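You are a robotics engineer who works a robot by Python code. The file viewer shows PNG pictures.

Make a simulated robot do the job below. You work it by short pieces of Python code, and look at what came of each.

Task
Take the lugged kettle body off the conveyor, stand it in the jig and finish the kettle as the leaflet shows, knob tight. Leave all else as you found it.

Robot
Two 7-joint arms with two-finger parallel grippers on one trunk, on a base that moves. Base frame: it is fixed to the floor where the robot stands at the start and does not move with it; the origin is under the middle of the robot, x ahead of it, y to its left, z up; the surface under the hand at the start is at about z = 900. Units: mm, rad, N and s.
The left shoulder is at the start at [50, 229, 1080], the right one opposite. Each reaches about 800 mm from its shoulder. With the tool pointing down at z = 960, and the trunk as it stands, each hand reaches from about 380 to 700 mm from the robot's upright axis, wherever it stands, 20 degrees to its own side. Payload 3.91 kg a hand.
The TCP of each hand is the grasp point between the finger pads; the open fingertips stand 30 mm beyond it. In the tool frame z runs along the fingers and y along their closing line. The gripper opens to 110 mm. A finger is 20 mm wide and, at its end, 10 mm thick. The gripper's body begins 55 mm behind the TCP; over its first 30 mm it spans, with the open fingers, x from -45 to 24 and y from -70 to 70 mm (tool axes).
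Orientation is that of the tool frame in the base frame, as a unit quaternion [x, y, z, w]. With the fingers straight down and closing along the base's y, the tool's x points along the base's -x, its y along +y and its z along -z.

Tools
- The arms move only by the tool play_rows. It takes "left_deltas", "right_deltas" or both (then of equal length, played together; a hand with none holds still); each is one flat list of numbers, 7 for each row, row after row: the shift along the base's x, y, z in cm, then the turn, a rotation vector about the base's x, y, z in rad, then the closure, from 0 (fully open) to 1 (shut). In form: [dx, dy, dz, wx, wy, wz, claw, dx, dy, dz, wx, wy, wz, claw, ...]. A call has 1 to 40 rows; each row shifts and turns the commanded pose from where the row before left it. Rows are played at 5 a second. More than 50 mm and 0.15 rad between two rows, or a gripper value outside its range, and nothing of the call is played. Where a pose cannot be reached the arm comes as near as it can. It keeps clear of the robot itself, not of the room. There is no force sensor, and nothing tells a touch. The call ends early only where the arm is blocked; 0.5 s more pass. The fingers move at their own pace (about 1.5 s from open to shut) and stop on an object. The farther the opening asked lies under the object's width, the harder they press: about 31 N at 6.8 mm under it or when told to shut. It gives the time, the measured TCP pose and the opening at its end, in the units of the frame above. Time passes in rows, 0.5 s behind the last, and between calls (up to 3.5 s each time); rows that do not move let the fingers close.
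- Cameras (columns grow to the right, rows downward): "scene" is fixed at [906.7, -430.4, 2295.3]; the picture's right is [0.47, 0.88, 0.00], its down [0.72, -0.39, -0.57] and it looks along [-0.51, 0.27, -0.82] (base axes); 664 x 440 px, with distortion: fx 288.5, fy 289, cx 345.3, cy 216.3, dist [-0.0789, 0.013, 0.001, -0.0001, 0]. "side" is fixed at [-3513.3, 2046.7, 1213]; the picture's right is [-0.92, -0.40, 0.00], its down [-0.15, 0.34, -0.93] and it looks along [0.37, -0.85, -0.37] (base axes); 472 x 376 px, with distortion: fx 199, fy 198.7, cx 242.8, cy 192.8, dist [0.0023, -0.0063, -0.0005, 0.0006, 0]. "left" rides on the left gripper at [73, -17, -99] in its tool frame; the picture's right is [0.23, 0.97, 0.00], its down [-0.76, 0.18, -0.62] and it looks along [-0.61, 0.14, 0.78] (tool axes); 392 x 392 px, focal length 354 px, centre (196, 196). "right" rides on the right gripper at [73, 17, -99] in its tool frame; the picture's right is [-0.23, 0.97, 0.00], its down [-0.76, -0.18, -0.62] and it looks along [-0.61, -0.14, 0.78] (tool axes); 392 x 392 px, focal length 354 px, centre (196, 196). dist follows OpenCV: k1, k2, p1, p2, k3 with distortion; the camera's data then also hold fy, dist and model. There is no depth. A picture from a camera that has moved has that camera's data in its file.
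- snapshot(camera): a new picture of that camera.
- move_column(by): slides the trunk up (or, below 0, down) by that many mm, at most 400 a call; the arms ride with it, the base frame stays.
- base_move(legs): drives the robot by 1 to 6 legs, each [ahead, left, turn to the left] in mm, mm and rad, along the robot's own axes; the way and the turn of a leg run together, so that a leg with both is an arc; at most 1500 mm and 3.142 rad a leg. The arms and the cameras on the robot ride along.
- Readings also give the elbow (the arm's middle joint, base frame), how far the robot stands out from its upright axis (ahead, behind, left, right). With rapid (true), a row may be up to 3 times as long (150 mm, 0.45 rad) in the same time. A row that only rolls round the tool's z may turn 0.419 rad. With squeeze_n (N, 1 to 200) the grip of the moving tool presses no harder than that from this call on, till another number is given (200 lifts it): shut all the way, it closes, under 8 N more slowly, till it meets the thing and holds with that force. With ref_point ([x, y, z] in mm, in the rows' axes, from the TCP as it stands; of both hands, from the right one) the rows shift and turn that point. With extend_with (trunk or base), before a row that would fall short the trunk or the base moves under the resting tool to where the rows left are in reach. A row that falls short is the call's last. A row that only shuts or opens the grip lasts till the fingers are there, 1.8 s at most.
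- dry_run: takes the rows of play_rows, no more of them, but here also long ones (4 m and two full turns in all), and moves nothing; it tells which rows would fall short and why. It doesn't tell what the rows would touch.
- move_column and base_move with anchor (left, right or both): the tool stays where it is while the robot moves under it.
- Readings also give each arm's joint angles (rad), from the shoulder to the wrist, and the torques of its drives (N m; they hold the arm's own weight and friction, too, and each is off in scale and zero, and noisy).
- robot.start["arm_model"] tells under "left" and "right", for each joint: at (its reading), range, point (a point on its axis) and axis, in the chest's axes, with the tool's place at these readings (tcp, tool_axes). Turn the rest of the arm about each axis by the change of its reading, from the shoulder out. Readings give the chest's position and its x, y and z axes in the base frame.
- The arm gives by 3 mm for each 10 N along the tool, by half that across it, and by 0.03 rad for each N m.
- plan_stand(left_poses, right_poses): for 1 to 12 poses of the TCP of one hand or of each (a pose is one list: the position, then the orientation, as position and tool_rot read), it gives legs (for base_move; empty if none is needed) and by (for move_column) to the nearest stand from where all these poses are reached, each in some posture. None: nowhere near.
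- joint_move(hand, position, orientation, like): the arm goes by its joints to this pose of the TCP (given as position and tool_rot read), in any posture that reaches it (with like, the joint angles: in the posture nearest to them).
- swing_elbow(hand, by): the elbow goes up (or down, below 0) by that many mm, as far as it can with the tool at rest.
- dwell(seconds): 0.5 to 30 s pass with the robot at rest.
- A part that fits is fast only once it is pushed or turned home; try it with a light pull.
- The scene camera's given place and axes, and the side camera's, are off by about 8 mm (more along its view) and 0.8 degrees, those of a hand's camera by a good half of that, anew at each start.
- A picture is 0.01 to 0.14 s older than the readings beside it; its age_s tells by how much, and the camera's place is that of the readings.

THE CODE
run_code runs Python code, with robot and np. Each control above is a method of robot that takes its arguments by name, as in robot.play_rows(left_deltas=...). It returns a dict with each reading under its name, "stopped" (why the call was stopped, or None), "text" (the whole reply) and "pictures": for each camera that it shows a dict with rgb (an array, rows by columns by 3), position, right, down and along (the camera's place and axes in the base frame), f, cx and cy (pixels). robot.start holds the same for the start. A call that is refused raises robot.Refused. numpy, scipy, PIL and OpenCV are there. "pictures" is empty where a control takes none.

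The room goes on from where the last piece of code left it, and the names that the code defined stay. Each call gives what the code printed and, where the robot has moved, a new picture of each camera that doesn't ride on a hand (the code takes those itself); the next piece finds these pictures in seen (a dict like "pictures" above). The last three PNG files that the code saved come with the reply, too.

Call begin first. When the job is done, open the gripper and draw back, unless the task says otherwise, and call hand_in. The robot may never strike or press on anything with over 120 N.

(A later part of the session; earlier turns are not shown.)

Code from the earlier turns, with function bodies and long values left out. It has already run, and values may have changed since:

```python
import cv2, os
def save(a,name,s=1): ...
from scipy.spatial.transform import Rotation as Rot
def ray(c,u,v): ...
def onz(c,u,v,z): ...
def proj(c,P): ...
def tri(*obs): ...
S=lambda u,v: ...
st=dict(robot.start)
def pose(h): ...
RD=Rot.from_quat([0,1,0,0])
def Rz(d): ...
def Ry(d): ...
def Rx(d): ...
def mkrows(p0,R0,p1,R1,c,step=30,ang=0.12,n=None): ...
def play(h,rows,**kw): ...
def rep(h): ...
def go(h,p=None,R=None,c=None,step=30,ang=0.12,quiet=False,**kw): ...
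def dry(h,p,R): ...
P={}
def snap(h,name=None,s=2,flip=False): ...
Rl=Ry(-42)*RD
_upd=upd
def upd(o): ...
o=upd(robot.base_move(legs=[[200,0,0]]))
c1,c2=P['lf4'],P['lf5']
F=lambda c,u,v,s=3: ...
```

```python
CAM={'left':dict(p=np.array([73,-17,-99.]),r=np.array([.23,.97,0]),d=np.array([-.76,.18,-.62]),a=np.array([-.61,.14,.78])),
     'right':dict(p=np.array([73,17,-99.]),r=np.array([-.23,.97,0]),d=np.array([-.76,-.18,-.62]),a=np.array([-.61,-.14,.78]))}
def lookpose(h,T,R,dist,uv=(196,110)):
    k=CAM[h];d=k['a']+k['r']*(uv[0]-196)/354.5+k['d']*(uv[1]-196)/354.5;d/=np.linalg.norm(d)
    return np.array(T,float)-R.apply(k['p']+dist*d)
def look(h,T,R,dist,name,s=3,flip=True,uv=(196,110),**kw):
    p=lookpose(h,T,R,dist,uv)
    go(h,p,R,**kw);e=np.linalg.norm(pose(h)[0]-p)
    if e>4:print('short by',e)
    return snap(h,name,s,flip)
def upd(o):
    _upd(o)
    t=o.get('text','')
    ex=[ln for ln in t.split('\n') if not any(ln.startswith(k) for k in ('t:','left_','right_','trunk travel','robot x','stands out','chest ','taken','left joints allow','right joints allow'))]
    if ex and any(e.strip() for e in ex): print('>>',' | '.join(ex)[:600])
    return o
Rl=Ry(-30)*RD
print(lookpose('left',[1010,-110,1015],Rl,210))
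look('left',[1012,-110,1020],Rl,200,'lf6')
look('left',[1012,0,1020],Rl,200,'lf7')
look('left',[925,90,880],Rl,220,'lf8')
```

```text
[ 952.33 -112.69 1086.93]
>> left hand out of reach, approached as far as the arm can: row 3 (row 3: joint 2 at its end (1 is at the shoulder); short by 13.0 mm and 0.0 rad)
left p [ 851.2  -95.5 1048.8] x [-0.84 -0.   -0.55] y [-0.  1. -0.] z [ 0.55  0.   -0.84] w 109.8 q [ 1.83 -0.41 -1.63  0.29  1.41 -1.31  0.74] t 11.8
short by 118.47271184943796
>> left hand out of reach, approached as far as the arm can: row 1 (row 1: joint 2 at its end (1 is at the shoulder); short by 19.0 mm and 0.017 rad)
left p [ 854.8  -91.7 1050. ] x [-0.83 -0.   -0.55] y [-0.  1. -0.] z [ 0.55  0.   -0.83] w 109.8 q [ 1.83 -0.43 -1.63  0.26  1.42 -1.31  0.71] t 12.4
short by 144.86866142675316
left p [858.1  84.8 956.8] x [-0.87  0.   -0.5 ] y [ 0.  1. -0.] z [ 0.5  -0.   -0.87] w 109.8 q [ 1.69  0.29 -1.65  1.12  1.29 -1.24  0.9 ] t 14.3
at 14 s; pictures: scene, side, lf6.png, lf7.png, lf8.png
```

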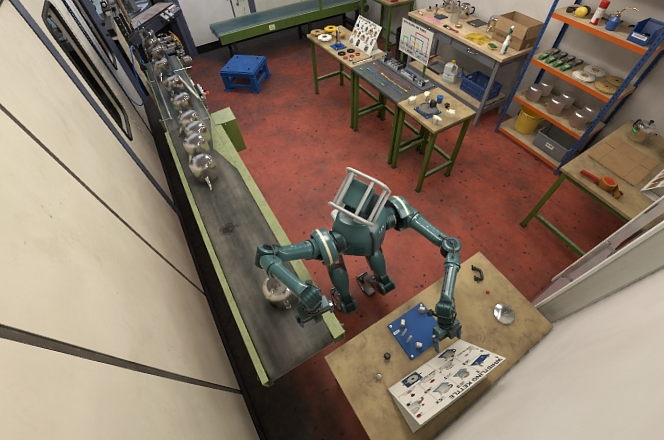

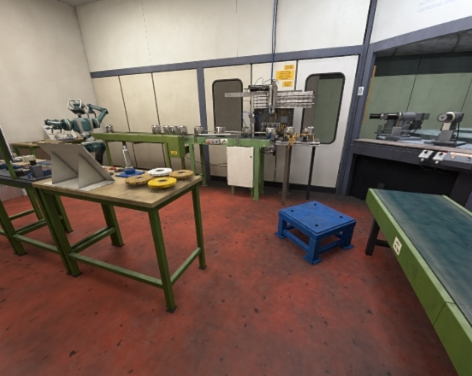

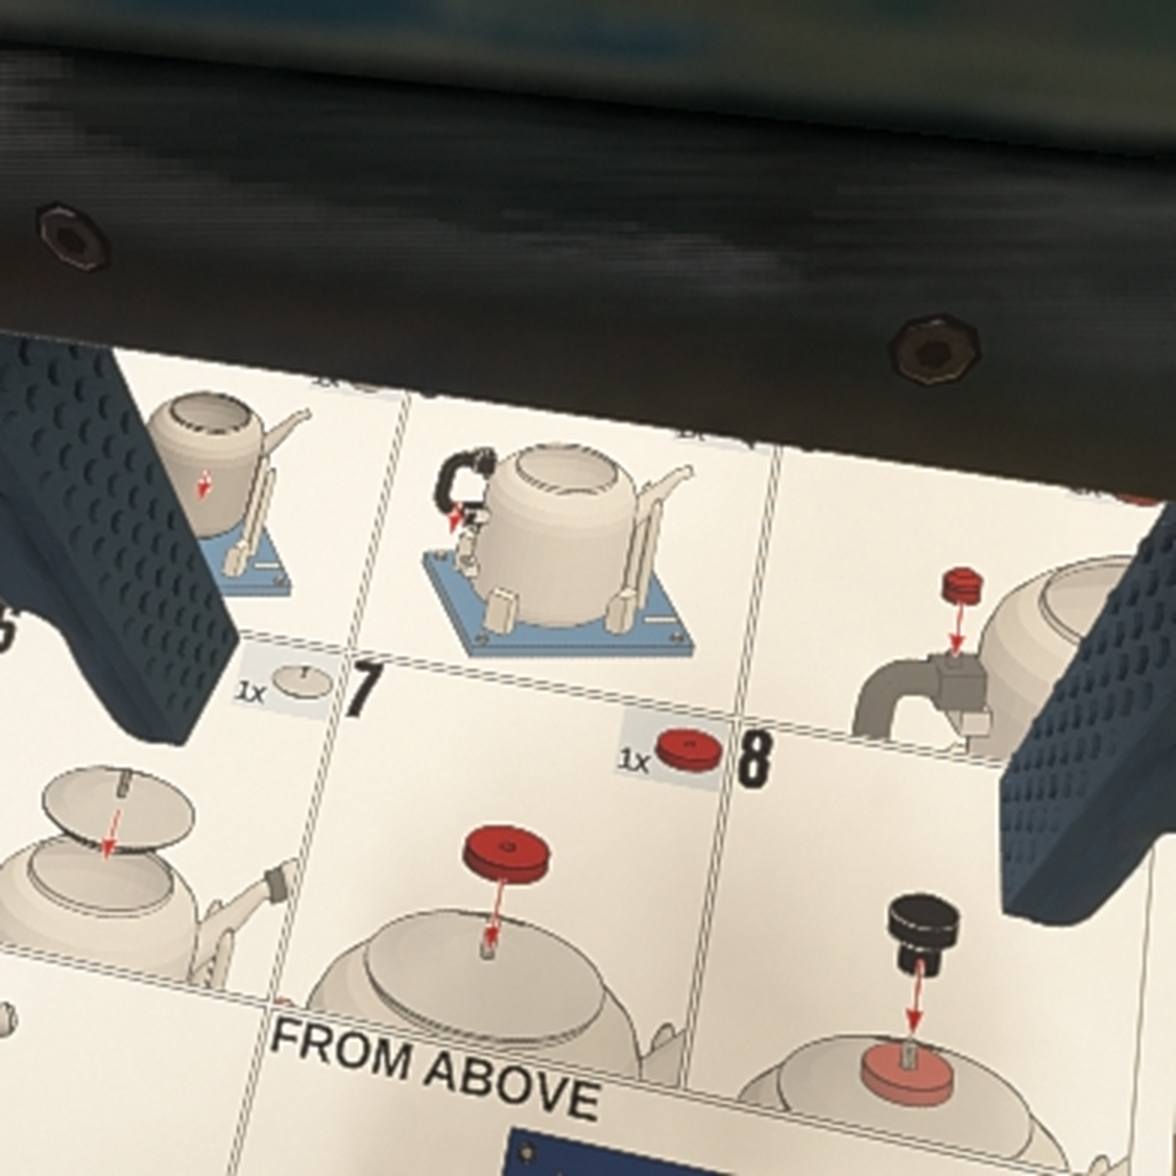

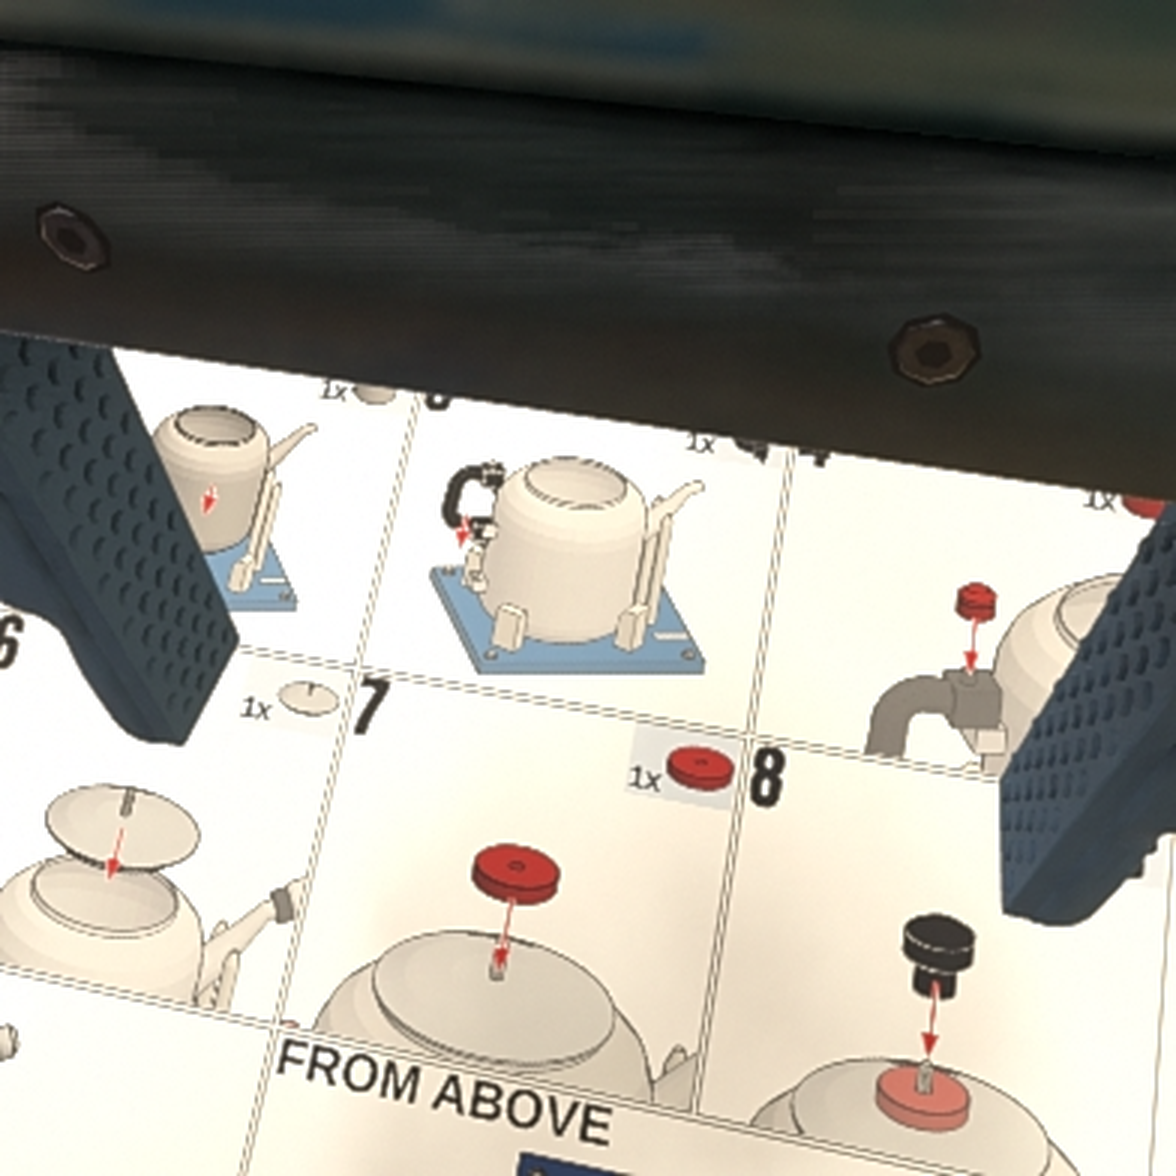

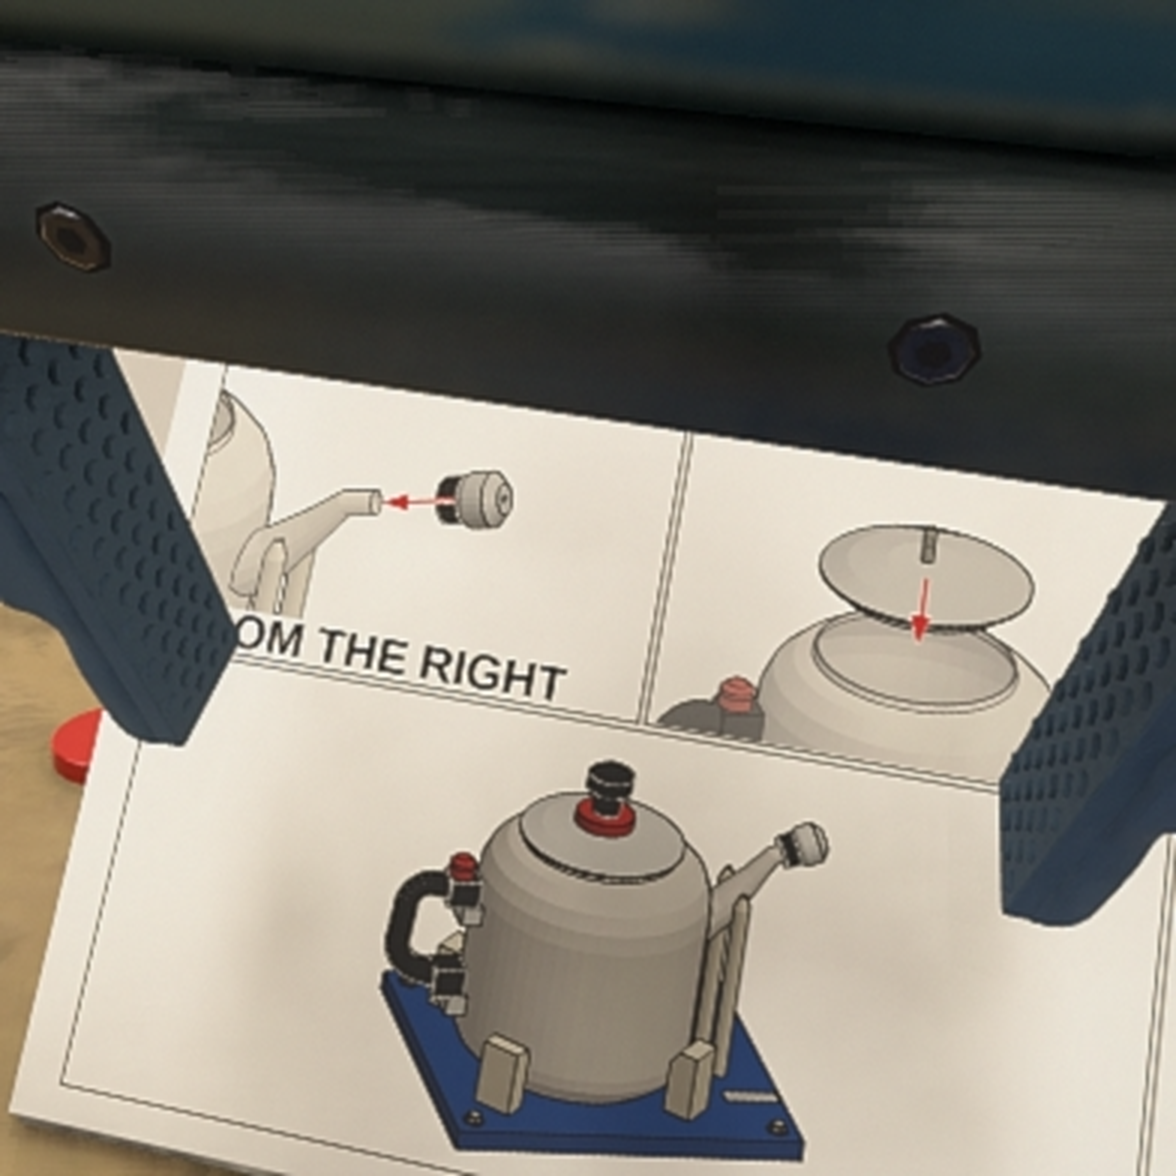

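```python
go('left',[800,120,1030],RD)
look('left',[790,510,805],RD,380,'a1')
look('left',[690,540,805],RD,230,'a2')
look('left',[793,513,805],RD,230,'a3')
```

```text
left p [ 801.8  117.7 1032.5] x [-1. -0.  0.] y [-0.  1. -0.] z [ 0. -0. -1.] w 109.8 q [ 1.8   0.18 -1.51  0.74  1.65 -1.8   0.59] t 15.8
left p [ 704.   493.2 1048.7] x [-1. -0. -0.] y [-0.  1. -0.] z [ 0.  0. -1.] w 109.8 q [ 1.92  1.   -1.58  1.02  1.58 -1.91  0.02] t 19.0
left p [668.9 536.1 912.3] x [-1.    0.01 -0.  ] y [0.01 1.   0.  ] z [ 0. -0. -1.] w 109.8 q [ 1.64  1.23 -1.6   1.23  1.58 -1.61 -0.01] t 20.5
left p [772.  506.2 915.9] x [-1.   -0.01  0.01] y [-0.01  1.   -0.  ] z [-0.01 -0.   -1.  ] w 109.8 q [ 1.61  0.78 -1.56  0.6   1.56 -1.63 -0.18] t 21.7
at 22 s; pictures: scene, side, a1.png, a2.png, a3.png
```

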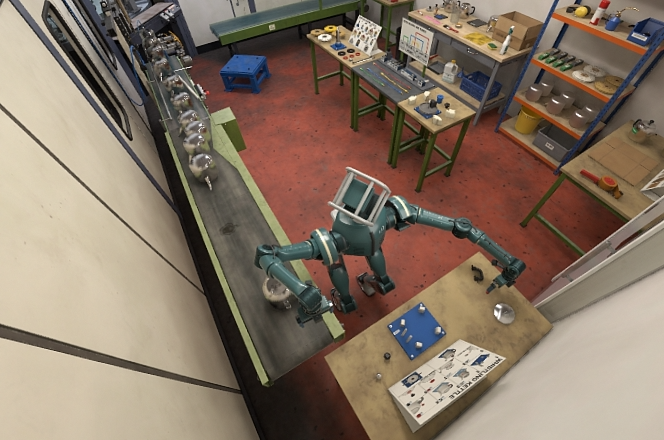

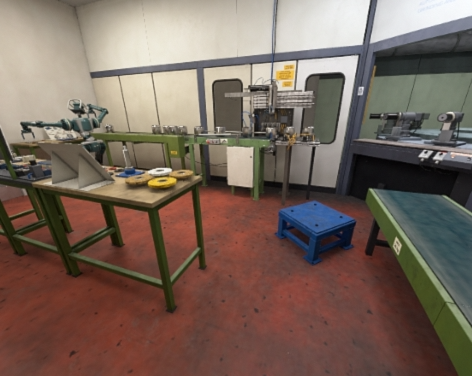

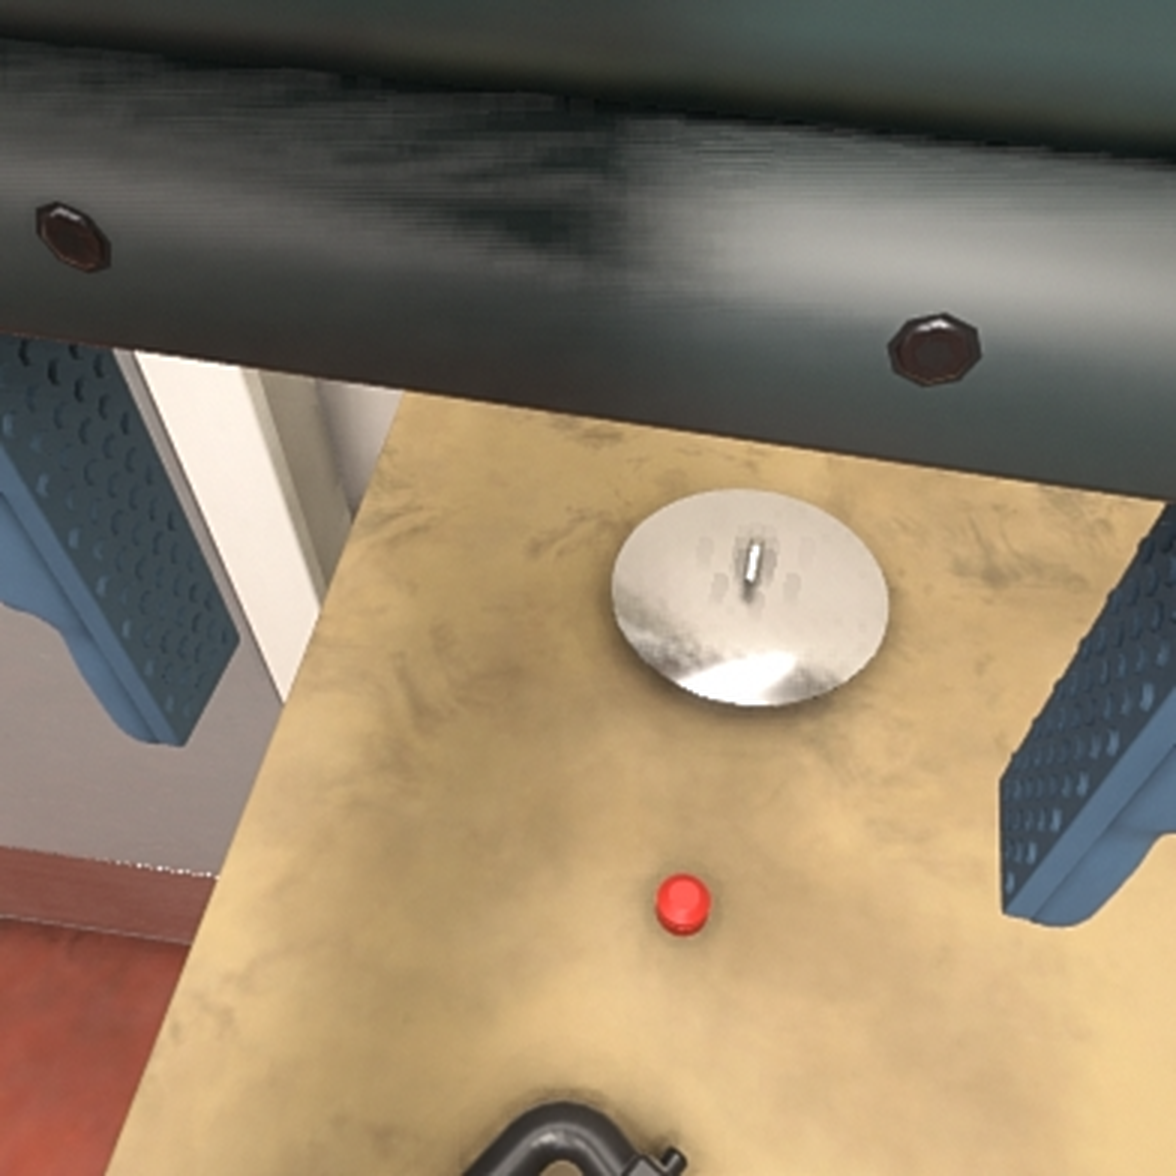

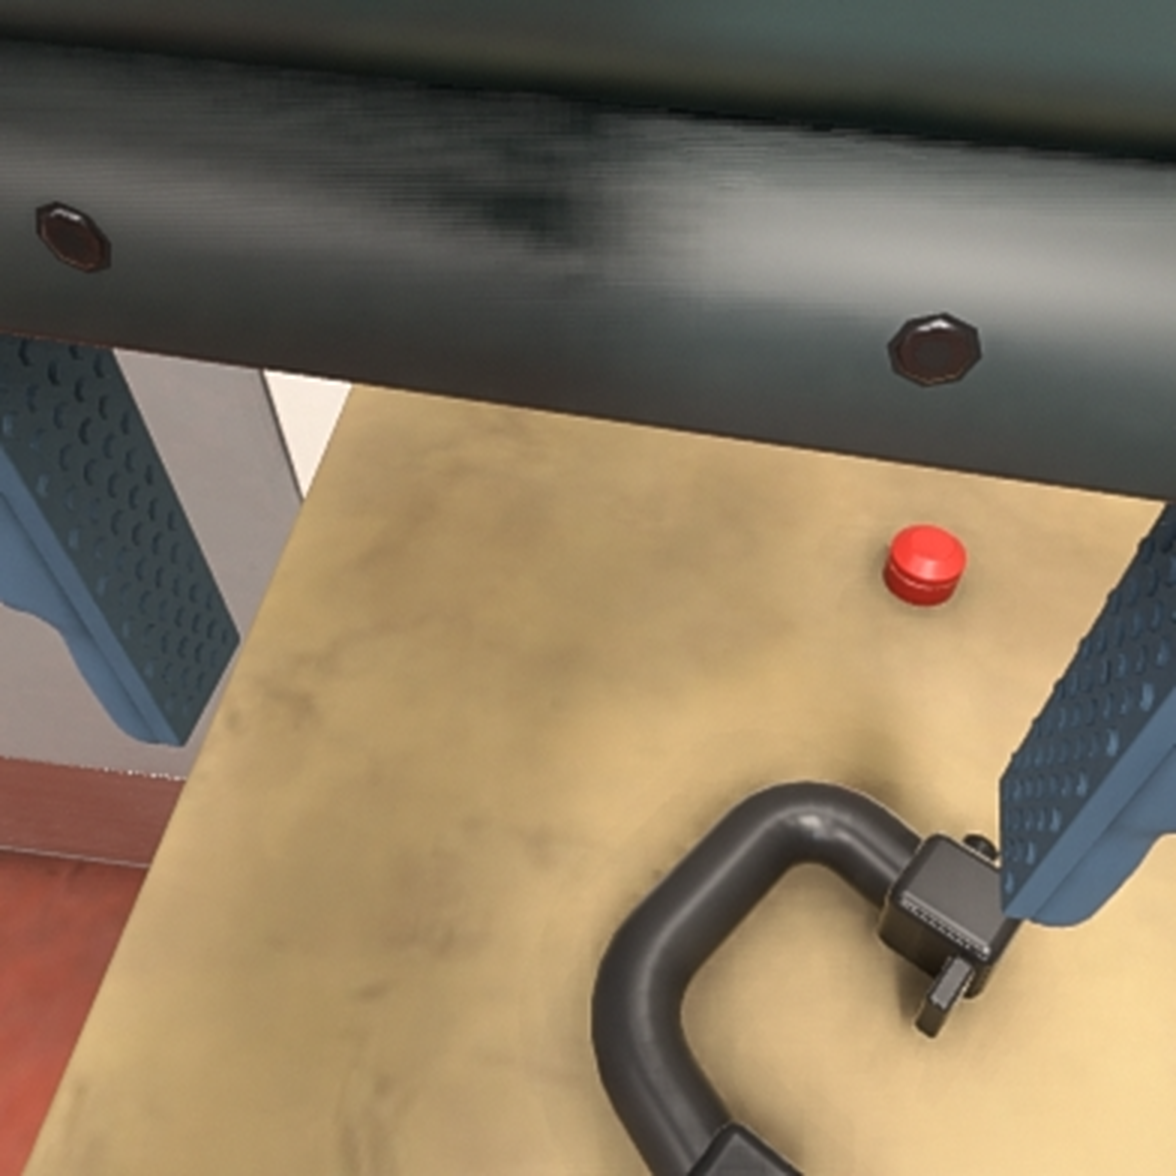

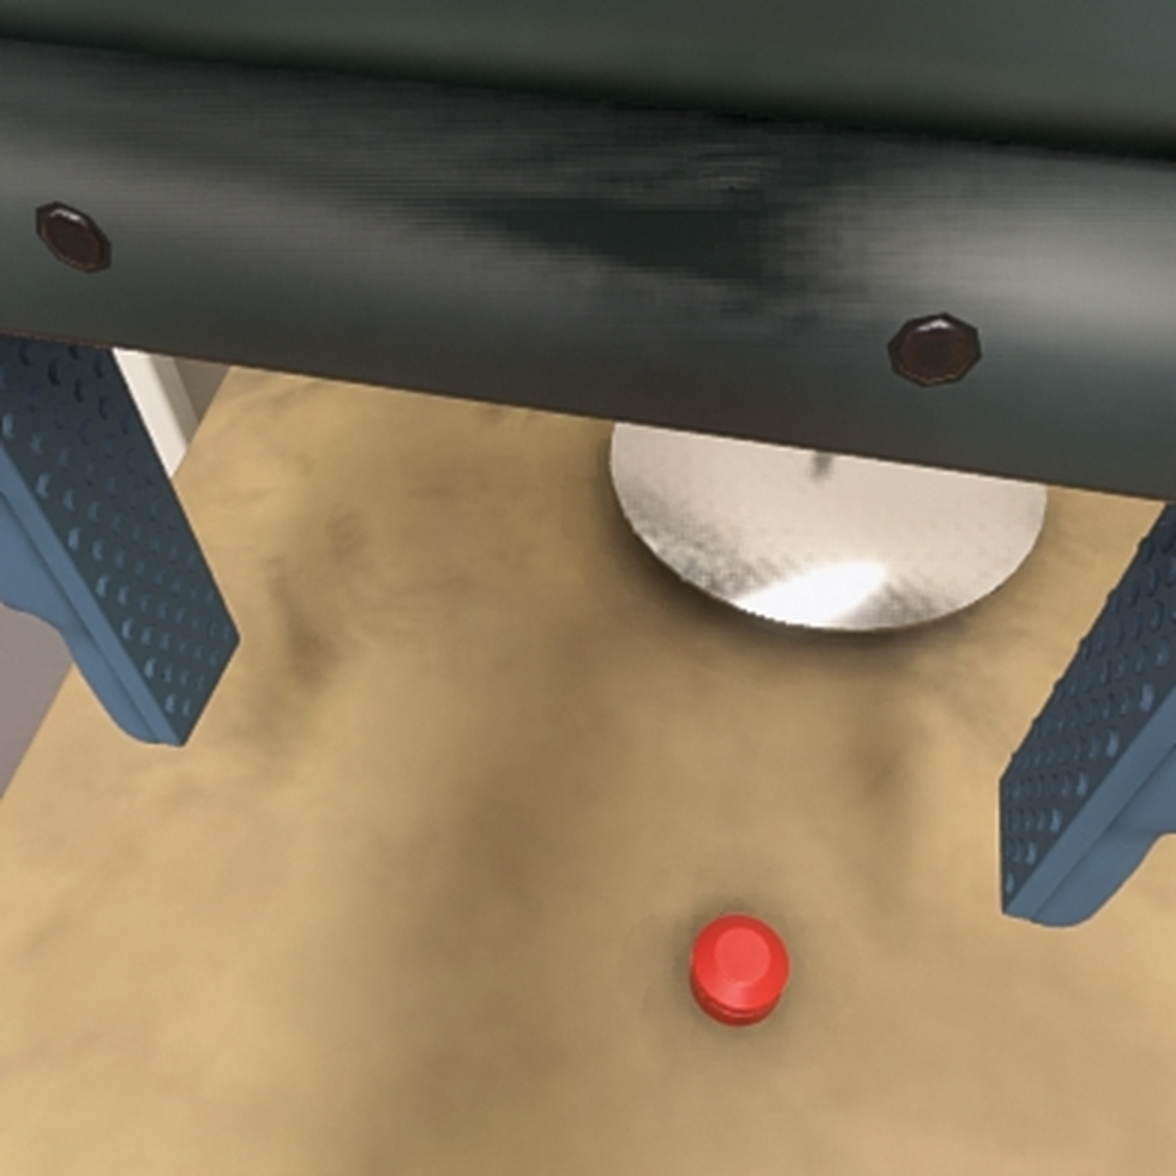

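```python
_snap=snap
def snap(h,name=None,s=2,flip=False,sv=True):
    o=upd(robot.snapshot(camera=h));c=dict(o['pictures'][h]);c['hand']=h
    c['tp'],c['tR']=pose(h);c['w']=st[h+'_width'];c['q']=list(st[h+'_joint angles'])
    if name:
        P[name]=c;a=c['rgb']
        if flip:a=a[::-1,::-1]
        if sv:save(a,name+'.png',s)
    return c
def look(h,T,R,dist,name,s=3,flip=True,uv=(196,110),sv=True,**kw):
    p=lookpose(h,T,R,dist,uv)
    go(h,p,R,**kw);e=np.linalg.norm(pose(h)[0]-p)
    if e>5:print('short by',e)
    upd(robot.dwell(seconds=0.5))
    return snap(h,name,s,flip,sv)
def sheet(names,fn,cols=3,s=1,flip=True):
    ims=[P[n]['rgb'][::-1,::-1] if flip else P[n]['rgb'] for n in names]
    while len(ims)%cols: ims.append(np.zeros_like(ims[0]))
    save(np.vstack([np.hstack(ims[i:i+cols]) for i in range(0,len(ims),cols)]),fn,s)
go('left',[720,400,1020],RD)
look('left',[690,510,805],RD,260,'a4',sv=False)
look('left',[690,510,805],Rz(-45)*RD,260,'a5',sv=False)
look('left',[690,510,805],Rz(-90)*RD,260,'a6',sv=False)
look('left',[690,510,805],Rz(45)*RD,260,'a7',sv=False)
look('left',[690,510,805],Rz(90)*RD,260,'a8',sv=False)
look('left',[690,510,805],Ry(22)*RD,260,'a9',sv=False)
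sheet(['a4','a5','a6','a7','a8','a9'],'s.png',3,1.3)
```

```text
left p [ 719.8  402.3 1020.1] x [-1.  0.  0.] y [0.   1.   0.01] z [ 0.    0.01 -1.  ] w 109.8 q [ 1.85  0.95 -1.58  1.24  1.65 -1.83  0.3 ] t 23.3
left p [653.9 503.  941.2] x [-1.    0.   -0.01] y [0. 1. 0.] z [ 0.01 -0.   -1.  ] w 109.8 q [ 1.74  1.28 -1.62  1.41  1.6  -1.68  0.12] t 24.7
left p [661.5 529.4 942.2] x [-0.7   0.71  0.01] y [ 0.71  0.7  -0.01] z [-0.01 -0.   -1.  ] w 109.8 q [ 1.73  1.25 -1.62  1.27  1.59 -1.69 -0.77] t 27.0
left p [681.7 542.5 941.2] x [ 0.  1. -0.] y [ 1. -0. -0.] z [-0.  0. -1.] w 109.8 q [ 1.69  1.17 -1.57  1.11  1.56 -1.69 -1.63] t 29.2
left p [669.4 482.9 942.2] x [-0.71 -0.71 -0.  ] y [-0.71  0.71  0.  ] z [-0.    0.01 -1.  ] w 109.8 q [ 1.71  1.22 -1.6   1.39  1.59 -1.68  0.95] t 34.2
left p [699.4 475.7 941.2] x [ 0.01 -1.    0.  ] y [-1.   -0.01  0.  ] z [-0. -0. -1.] w 109.8 q [ 1.68  1.12 -1.58  1.26  1.59 -1.67  1.72] t 36.5
left p [706.6 502.7 943. ] x [-0.93  0.01  0.38] y [ 0.01  1.   -0.  ] z [-0.38 -0.   -0.93] w 109.8 q [ 1.67  0.74 -1.68  0.53  1.56 -1.99 -0.23] t 40.2
at 41 s; pictures: scene, side, s.png
```

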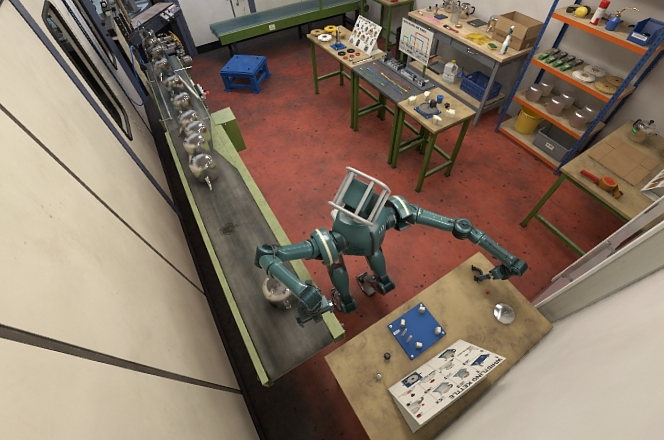

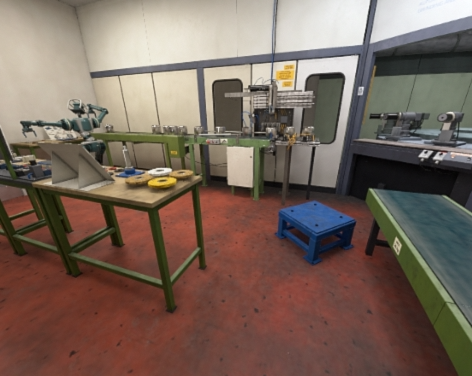

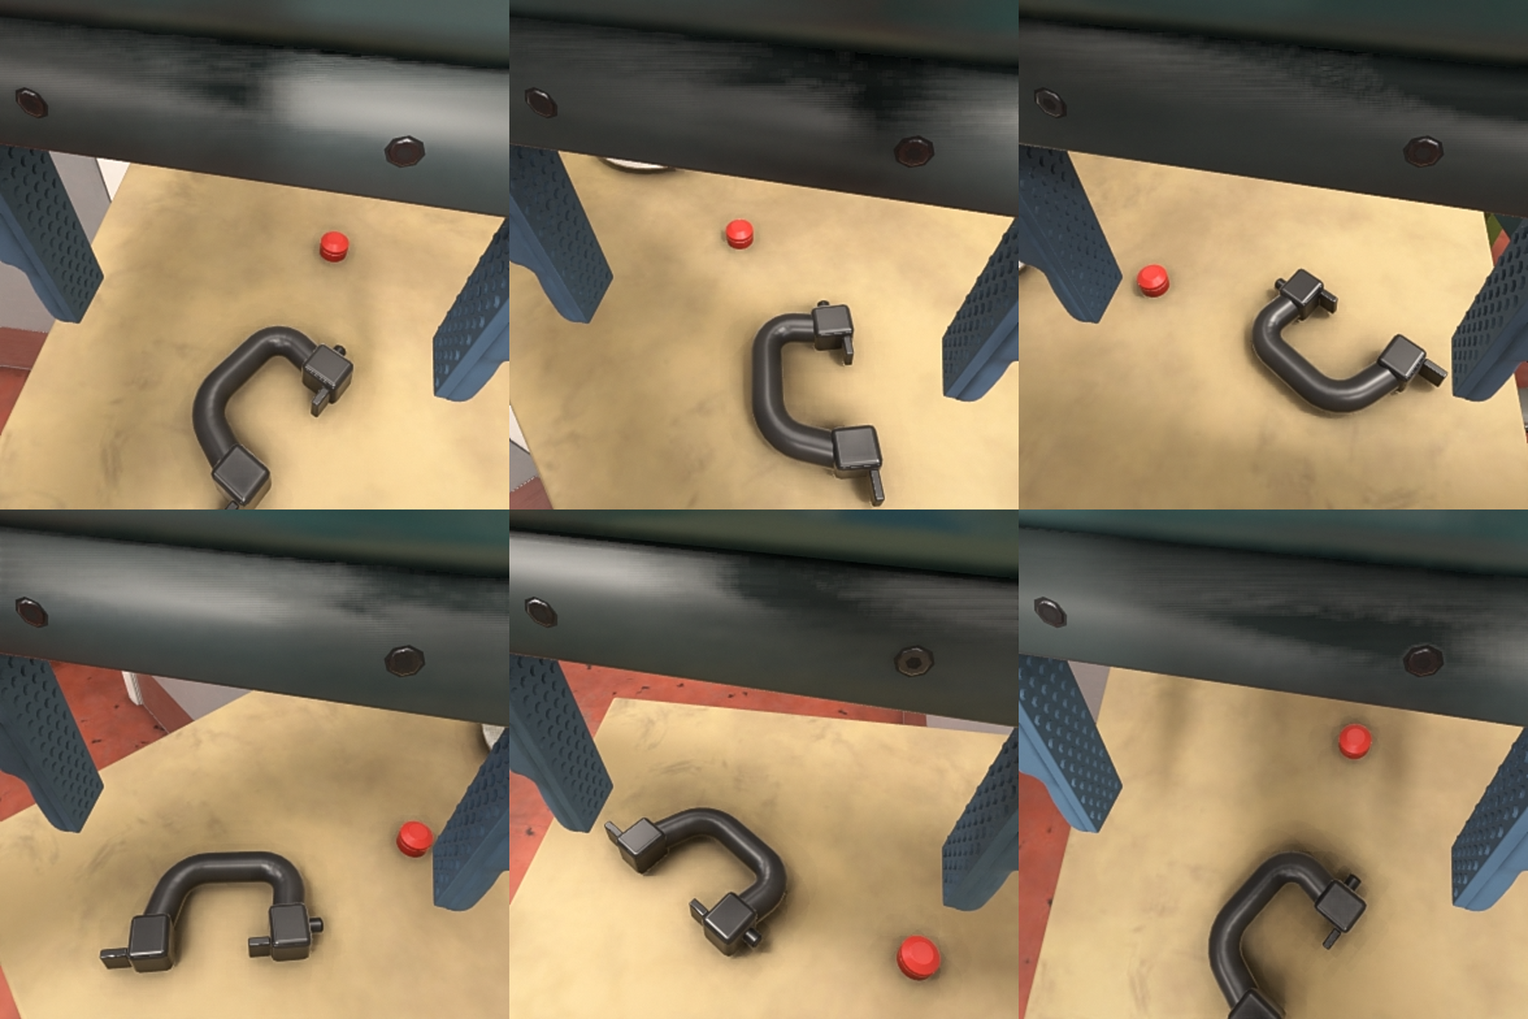

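```python
from scipy.optimize import least_squares
from scipy import ndimage as ndi
for n in ['a4','a5','a9']:
    c=P[n];Ri=c['tR'].inv()
    print(Ri.apply(c['position']-c['tp']),np.round(Ri.apply(c['right']),4).tolist(),np.round(Ri.apply(c['along']),4).tolist(),c['position'],c['right'].tolist(),c['age_s'])
def redblob(c,P0=None,rad=30):
    a=c['rgb'].astype(float);m=(a[...,0]-np.maximum(a[...,1],a[...,2]))/(a[...,0]+10)
    u,v=proj(c,P0)[0];yy,xx=np.mgrid[:a.shape[0],:a.shape[1]]
    w=np.clip((m-0.3)/0.25,0,1)*((xx-u)**2+(yy-v)**2<rad**2)
    return np.array([(w*xx).sum(),(w*yy).sum()])/w.sum(),w.sum()
X,e=tri(F(P['a1'],683,905),F(P['a2'],924,565),F(P['a3'],739,968));print(X,e)
ob=[]
for n in ['a%d'%i for i in range(1,10)]:
    uv,ar=redblob(P[n],X);ob.append((P[n],*uv));print(n,uv,ar)
print(tri(*ob))
CAL={'left':np.zeros(6),'right':np.zeros(6)}
def cor(c,x=None,h=None):
    # camera corrected by mount error, given in camera axes (right, down, along): shift mm, rotvec rad
    if x is None: x=CAL[h or c.get('hand','left')]
    M=np.stack([c['right'],c['down'],c['along']],1)
    U,_,Vt=np.linalg.svd(M);M=U@Vt
    d=dict(c);d['position']=np.array(c['position'])+M@x[:3]
    M2=M@Rot.from_rotvec(x[3:6]).as_matrix();d['right'],d['down'],d['along']=M2.T
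    d['cx']=c['cx']-.5;d['cy']=c['cy']-.5
    return d
def res(x):
    r_=[proj(cor(c,x[:6]),x[6:9])[0]-[u,v] for c,u,v in ob]
    return np.r_[np.concatenate(r_)/0.7,x[:3]/4,x[3:6]/0.008]
s_=least_squares(res,np.r_[np.zeros(6),X],x_scale=[1,1,1,.003,.003,.003,1,1,1])
print(s_.x[:3],np.degrees(s_.x[3:6]),s_.x[6:],s_.fun*.7);print(np.sqrt(np.diag(np.linalg.inv(s_.jac.T@s_.jac)))*[1,1,1,57,57,57,1,1,1])
```

```text
[ 73.95 -17.3  -98.43] [0.2262, 0.9741, 0.001] [-0.6042, 0.1396, 0.7845] [ 578.7  485.5 1038.8] [-0.2223, 0.975, -0.0008] 0.081
[ 72.95 -17.35 -99.88] [0.226, 0.9742, 0.0011] [-0.6068, 0.1398, 0.7825] [ 598.3  568.5 1042.6] [0.5294, 0.8484, -0.0041] 0.086
[ 71.68 -17.71 -99.58] [0.2276, 0.9738, 0.0002] [-0.6077, 0.1419, 0.7814] [ 677.4  485.3 1062.1] [-0.2072, 0.9747, 0.0844] 0.084
[766.99 476.47 820.29] [0.55 0.1  0.52]
a1 [163.8   89.94] 298.5797817281861
a2 [ 83.32 203.09] 554.3727486076929
a3 [145.3   68.28] 969.7829334959316
a4 [134.38 201.71] 420.7912109920788
a5 [214.18 211.41] 376.2296919530389
a6 [287.85 175.56] 464.6334071559199
a7 [ 72.38 137.96] 594.157725264988
a8 [76.66 46.61] 873.0981355398465
a9 [132.73 213.  ] 535.697657441471
(array([768.78, 477.73, 818.33]), array([1.67, 1.61, 1.76, 0.38, 0.96, 1.34, 1.89, 1.4 , 1.44]))
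[-0.14  2.37  1.55] [0.16 0.01 0.56] [767.71 478.64 822.44] [ 0.84 -0.36  1.32  1.31  0.26  0.03  0.22  1.03 -0.82 -0.51 -0.29 -0.01 -0.02 -1.35 -0.2   0.01 -1.28 -0.18 -0.02  0.42  0.27  0.25  0.01  0.85]
[1.02 1.35 1.33 0.23 0.21 0.21 0.33 0.38 1.6 ]
at 41 s; pictures: none, as the robot has not moved
```

```python
CAL['left']=s_.x[:6].copy()
def rect(c,z,x0,x1,y0,y1,res=0.5,img=None,interp=cv2.INTER_CUBIC):
    # top view: up = +x, left = +y
    xs=np.arange(x1,x0,-res);ys=np.arange(y1,y0,-res)
    XX,YY=np.meshgrid(xs,ys,indexing='ij');Q=np.stack([XX.ravel(),YY.ravel(),np.full(XX.size,z)],1)
    uv=proj(c,Q);uv[(Q-c['position'])@c['along']<1]=-100
    uv=uv.reshape(XX.shape+(2,)).astype(np.float32)
    return cv2.remap(c['rgb'] if img is None else img,uv[...,0],uv[...,1],interp,borderValue=0)
def tablemask(c):
    a=cv2.GaussianBlur(c['rgb'],(0,0),0.7).astype(float);R_,G_,B_=a[...,0]+1,a[...,1]+1,a[...,2]+1
    m=(G_/R_>0.76)&(G_/R_<0.95)&(B_/R_>0.38)&(B_/R_<0.70)&(R_>95)&(R_<250)
    m=ndi.binary_opening(m,iterations=2);m=ndi.binary_erosion(m,iterations=4)
    return m.astype(np.float32)
def hp(c,z,box,res):
    g=np.log(c['rgb'][...,:2].astype(np.float32).mean(2)+5)
    G=rect(c,z,*box,res,g);M=(rect(c,z,*box,res,tablemask(c),cv2.INTER_LINEAR)>0.99).astype(np.float32)
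    b=lambda s:cv2.GaussianBlur(G*M,(0,0),s)/(cv2.GaussianBlur(M,(0,0),s)+1e-4)
    return (b(0.6/res)-b(3/res))*M,M
names=['a%d'%i for i in range(1,10)]
box=(560,960,330,680)
H={n:hp(cor(P[n]),812,box,0.7) for n in names}
save(np.clip(128+2500*np.vstack([np.hstack([H[n][0] for n in names[i:i+3]]) for i in (0,3)]),0,255),'s.png')
```

```text
at 41 s; pictures: s.png
```

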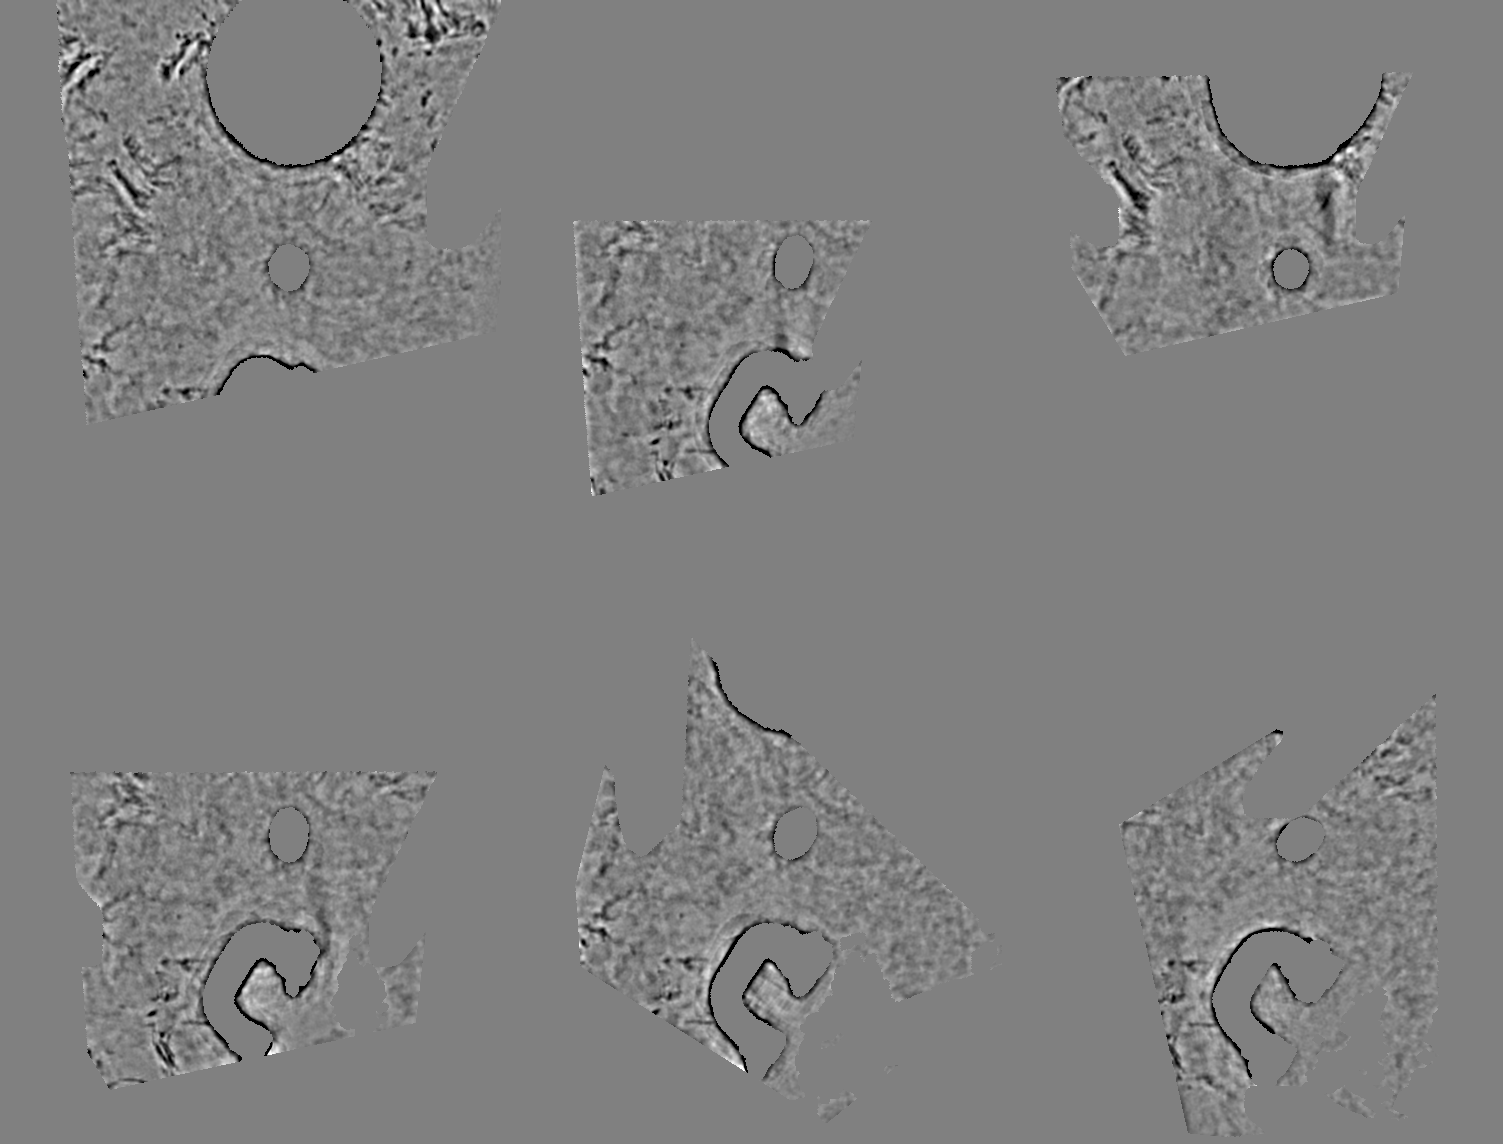

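```python
go('left',[700,400,1050],RD,quiet=True)
J=[765,30,820]
V=[(RD,370),(Rz(-45)*RD,370),(Rz(-90)*RD,370),(Rz(-90)*Ry(-20)*RD,400),(Rz(45)*RD,370),(Rz(90)*RD,370),(Ry(18)*RD,350),(Ry(-22)*RD,400),(Rx(-20)*RD,390)]
for i,(R,d) in enumerate(V):
    p=lookpose('left',J,R,d);assert p[2]>1025,p
    look('left',J,R,d,'j%d'%i,sv=False,quiet=True)
rep('left')
sheet(['j%d'%i for i in range(9)],'s.png',3,1.3)
```

```text
>> left hand out of reach, approached as far as the arm can: row 6 (row 6: joint 2 at its end (1 is at the shoulder); short by 8.0 mm and 0.087 rad)
short by 15.25805754123193
>> left hand out of reach, approached as far as the arm can: row 5 (row 5: joint 2, 4 at its end (1 is at the shoulder); short by 4.0 mm and 0.122 rad)
short by 38.26546987776346
left p [ 677.8   98.4 1066.5] x [-1.   -0.   -0.01] y [-0.    0.94 -0.34] z [ 0.01 -0.34 -0.94] w 109.8 q [ 1.83  0.61 -1.41  1.54  1.97 -1.59  1.02] t 66.1
at 66 s; pictures: scene, side, s.png
```

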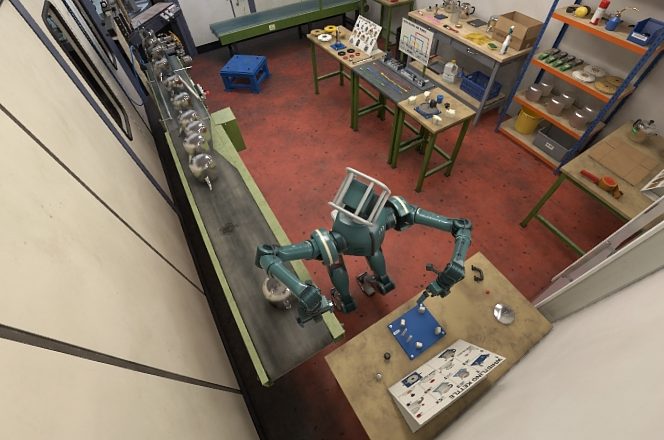

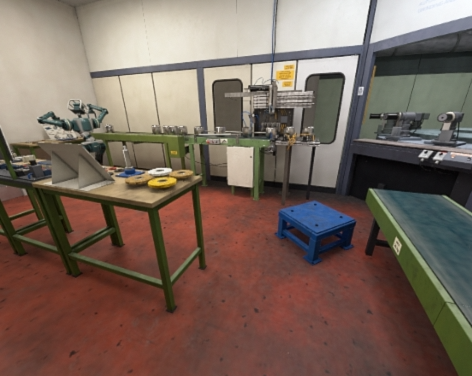

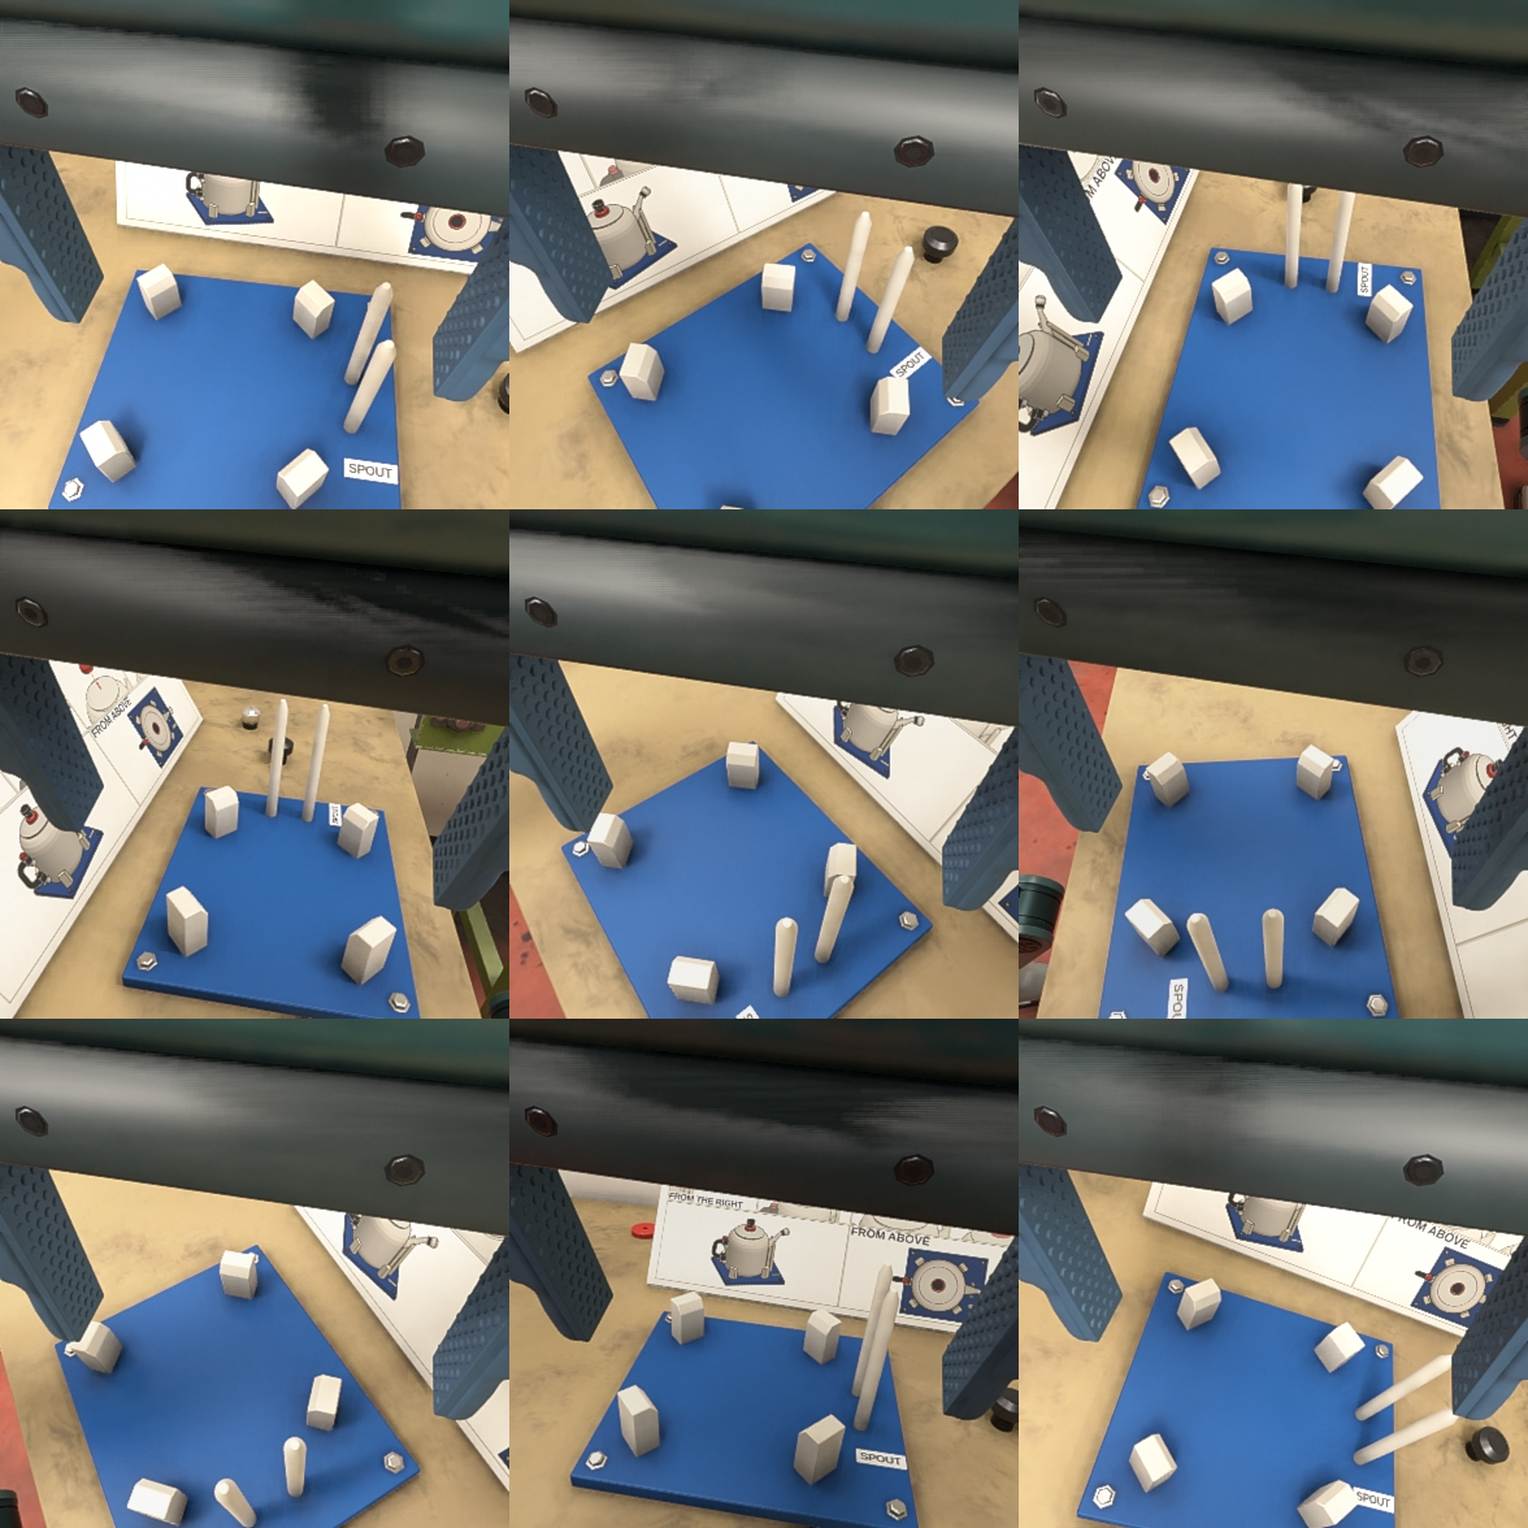

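```python
def G(names,i,u,v,cols=3,s=1.3):
    n=names[i];u-= (i%cols)*392*s; v-=(i//cols)*392*s
    return (cor(P[n]),391-((u+.5)/s-.5),391-((v+.5)/s-.5))
jn=['j%d'%i for i in range(9)]
def GG(names,*uvs,cols=3,s=1.3):
    return [G(names,int(u//(392*s))+cols*int(v//(392*s)),u,v,cols,s) for u,v in uvs]
cFL=tri(*GG(jn,(137,270),(589,376),(258,1245),(1167,1272),(1349,756)));print(cFL)
cFR=tri(*GG(jn,(810,243),(1211,248),(932,925),(419,1470),(1393,1344)));print(cFR)
cNL=tri(*GG(jn,(123,978),(562,848),(1139,766),(571,1474),(1078,1515)));print(cNL)
cNR=tri(*GG(jn,(1421,269),(382,811),(979,404)));print(cNR)
print('post far',tri(*GG(jn,(386,284),(865,213),(284,700),(1273,913),(294,1442),(887,1266))))
print('post near',tri(*GG(jn,(390,342),(908,247),(325,706),(1197,917),(787,922),(226,1484))))
print('knob',tri(*GG(jn,(941,238),(1490,1441))))
```

```text
(array([830.38, 149.35, 824.01]), array([1.42, 0.55, 0.73, 1.5 , 0.8 ]))
(array([846.71, -68.89, 825.74]), array([0.64, 1.15, 0.5 , 1.24, 1.93]))
(array([677.17, 138.35, 841.13]), array([142.85,  38.09,  35.34,  36.97,  37.98]))
(array([658.26, -82.53, 826.52]), array([0.41, 0.83, 1.23]))
post far (array([766.88, -42.89, 948.48]), array([0.91, 1.55, 0.79, 1.02, 0.17, 1.49]))
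post near (array([732.63, -45.9 , 948.65]), array([0.84, 1.43, 1.1 , 0.99, 0.83, 0.76]))
knob (array([ 763.55, -133.19,  873.58]), array([0.05, 0.05]))
at 66 s; pictures: none, as the robot has not moved
```

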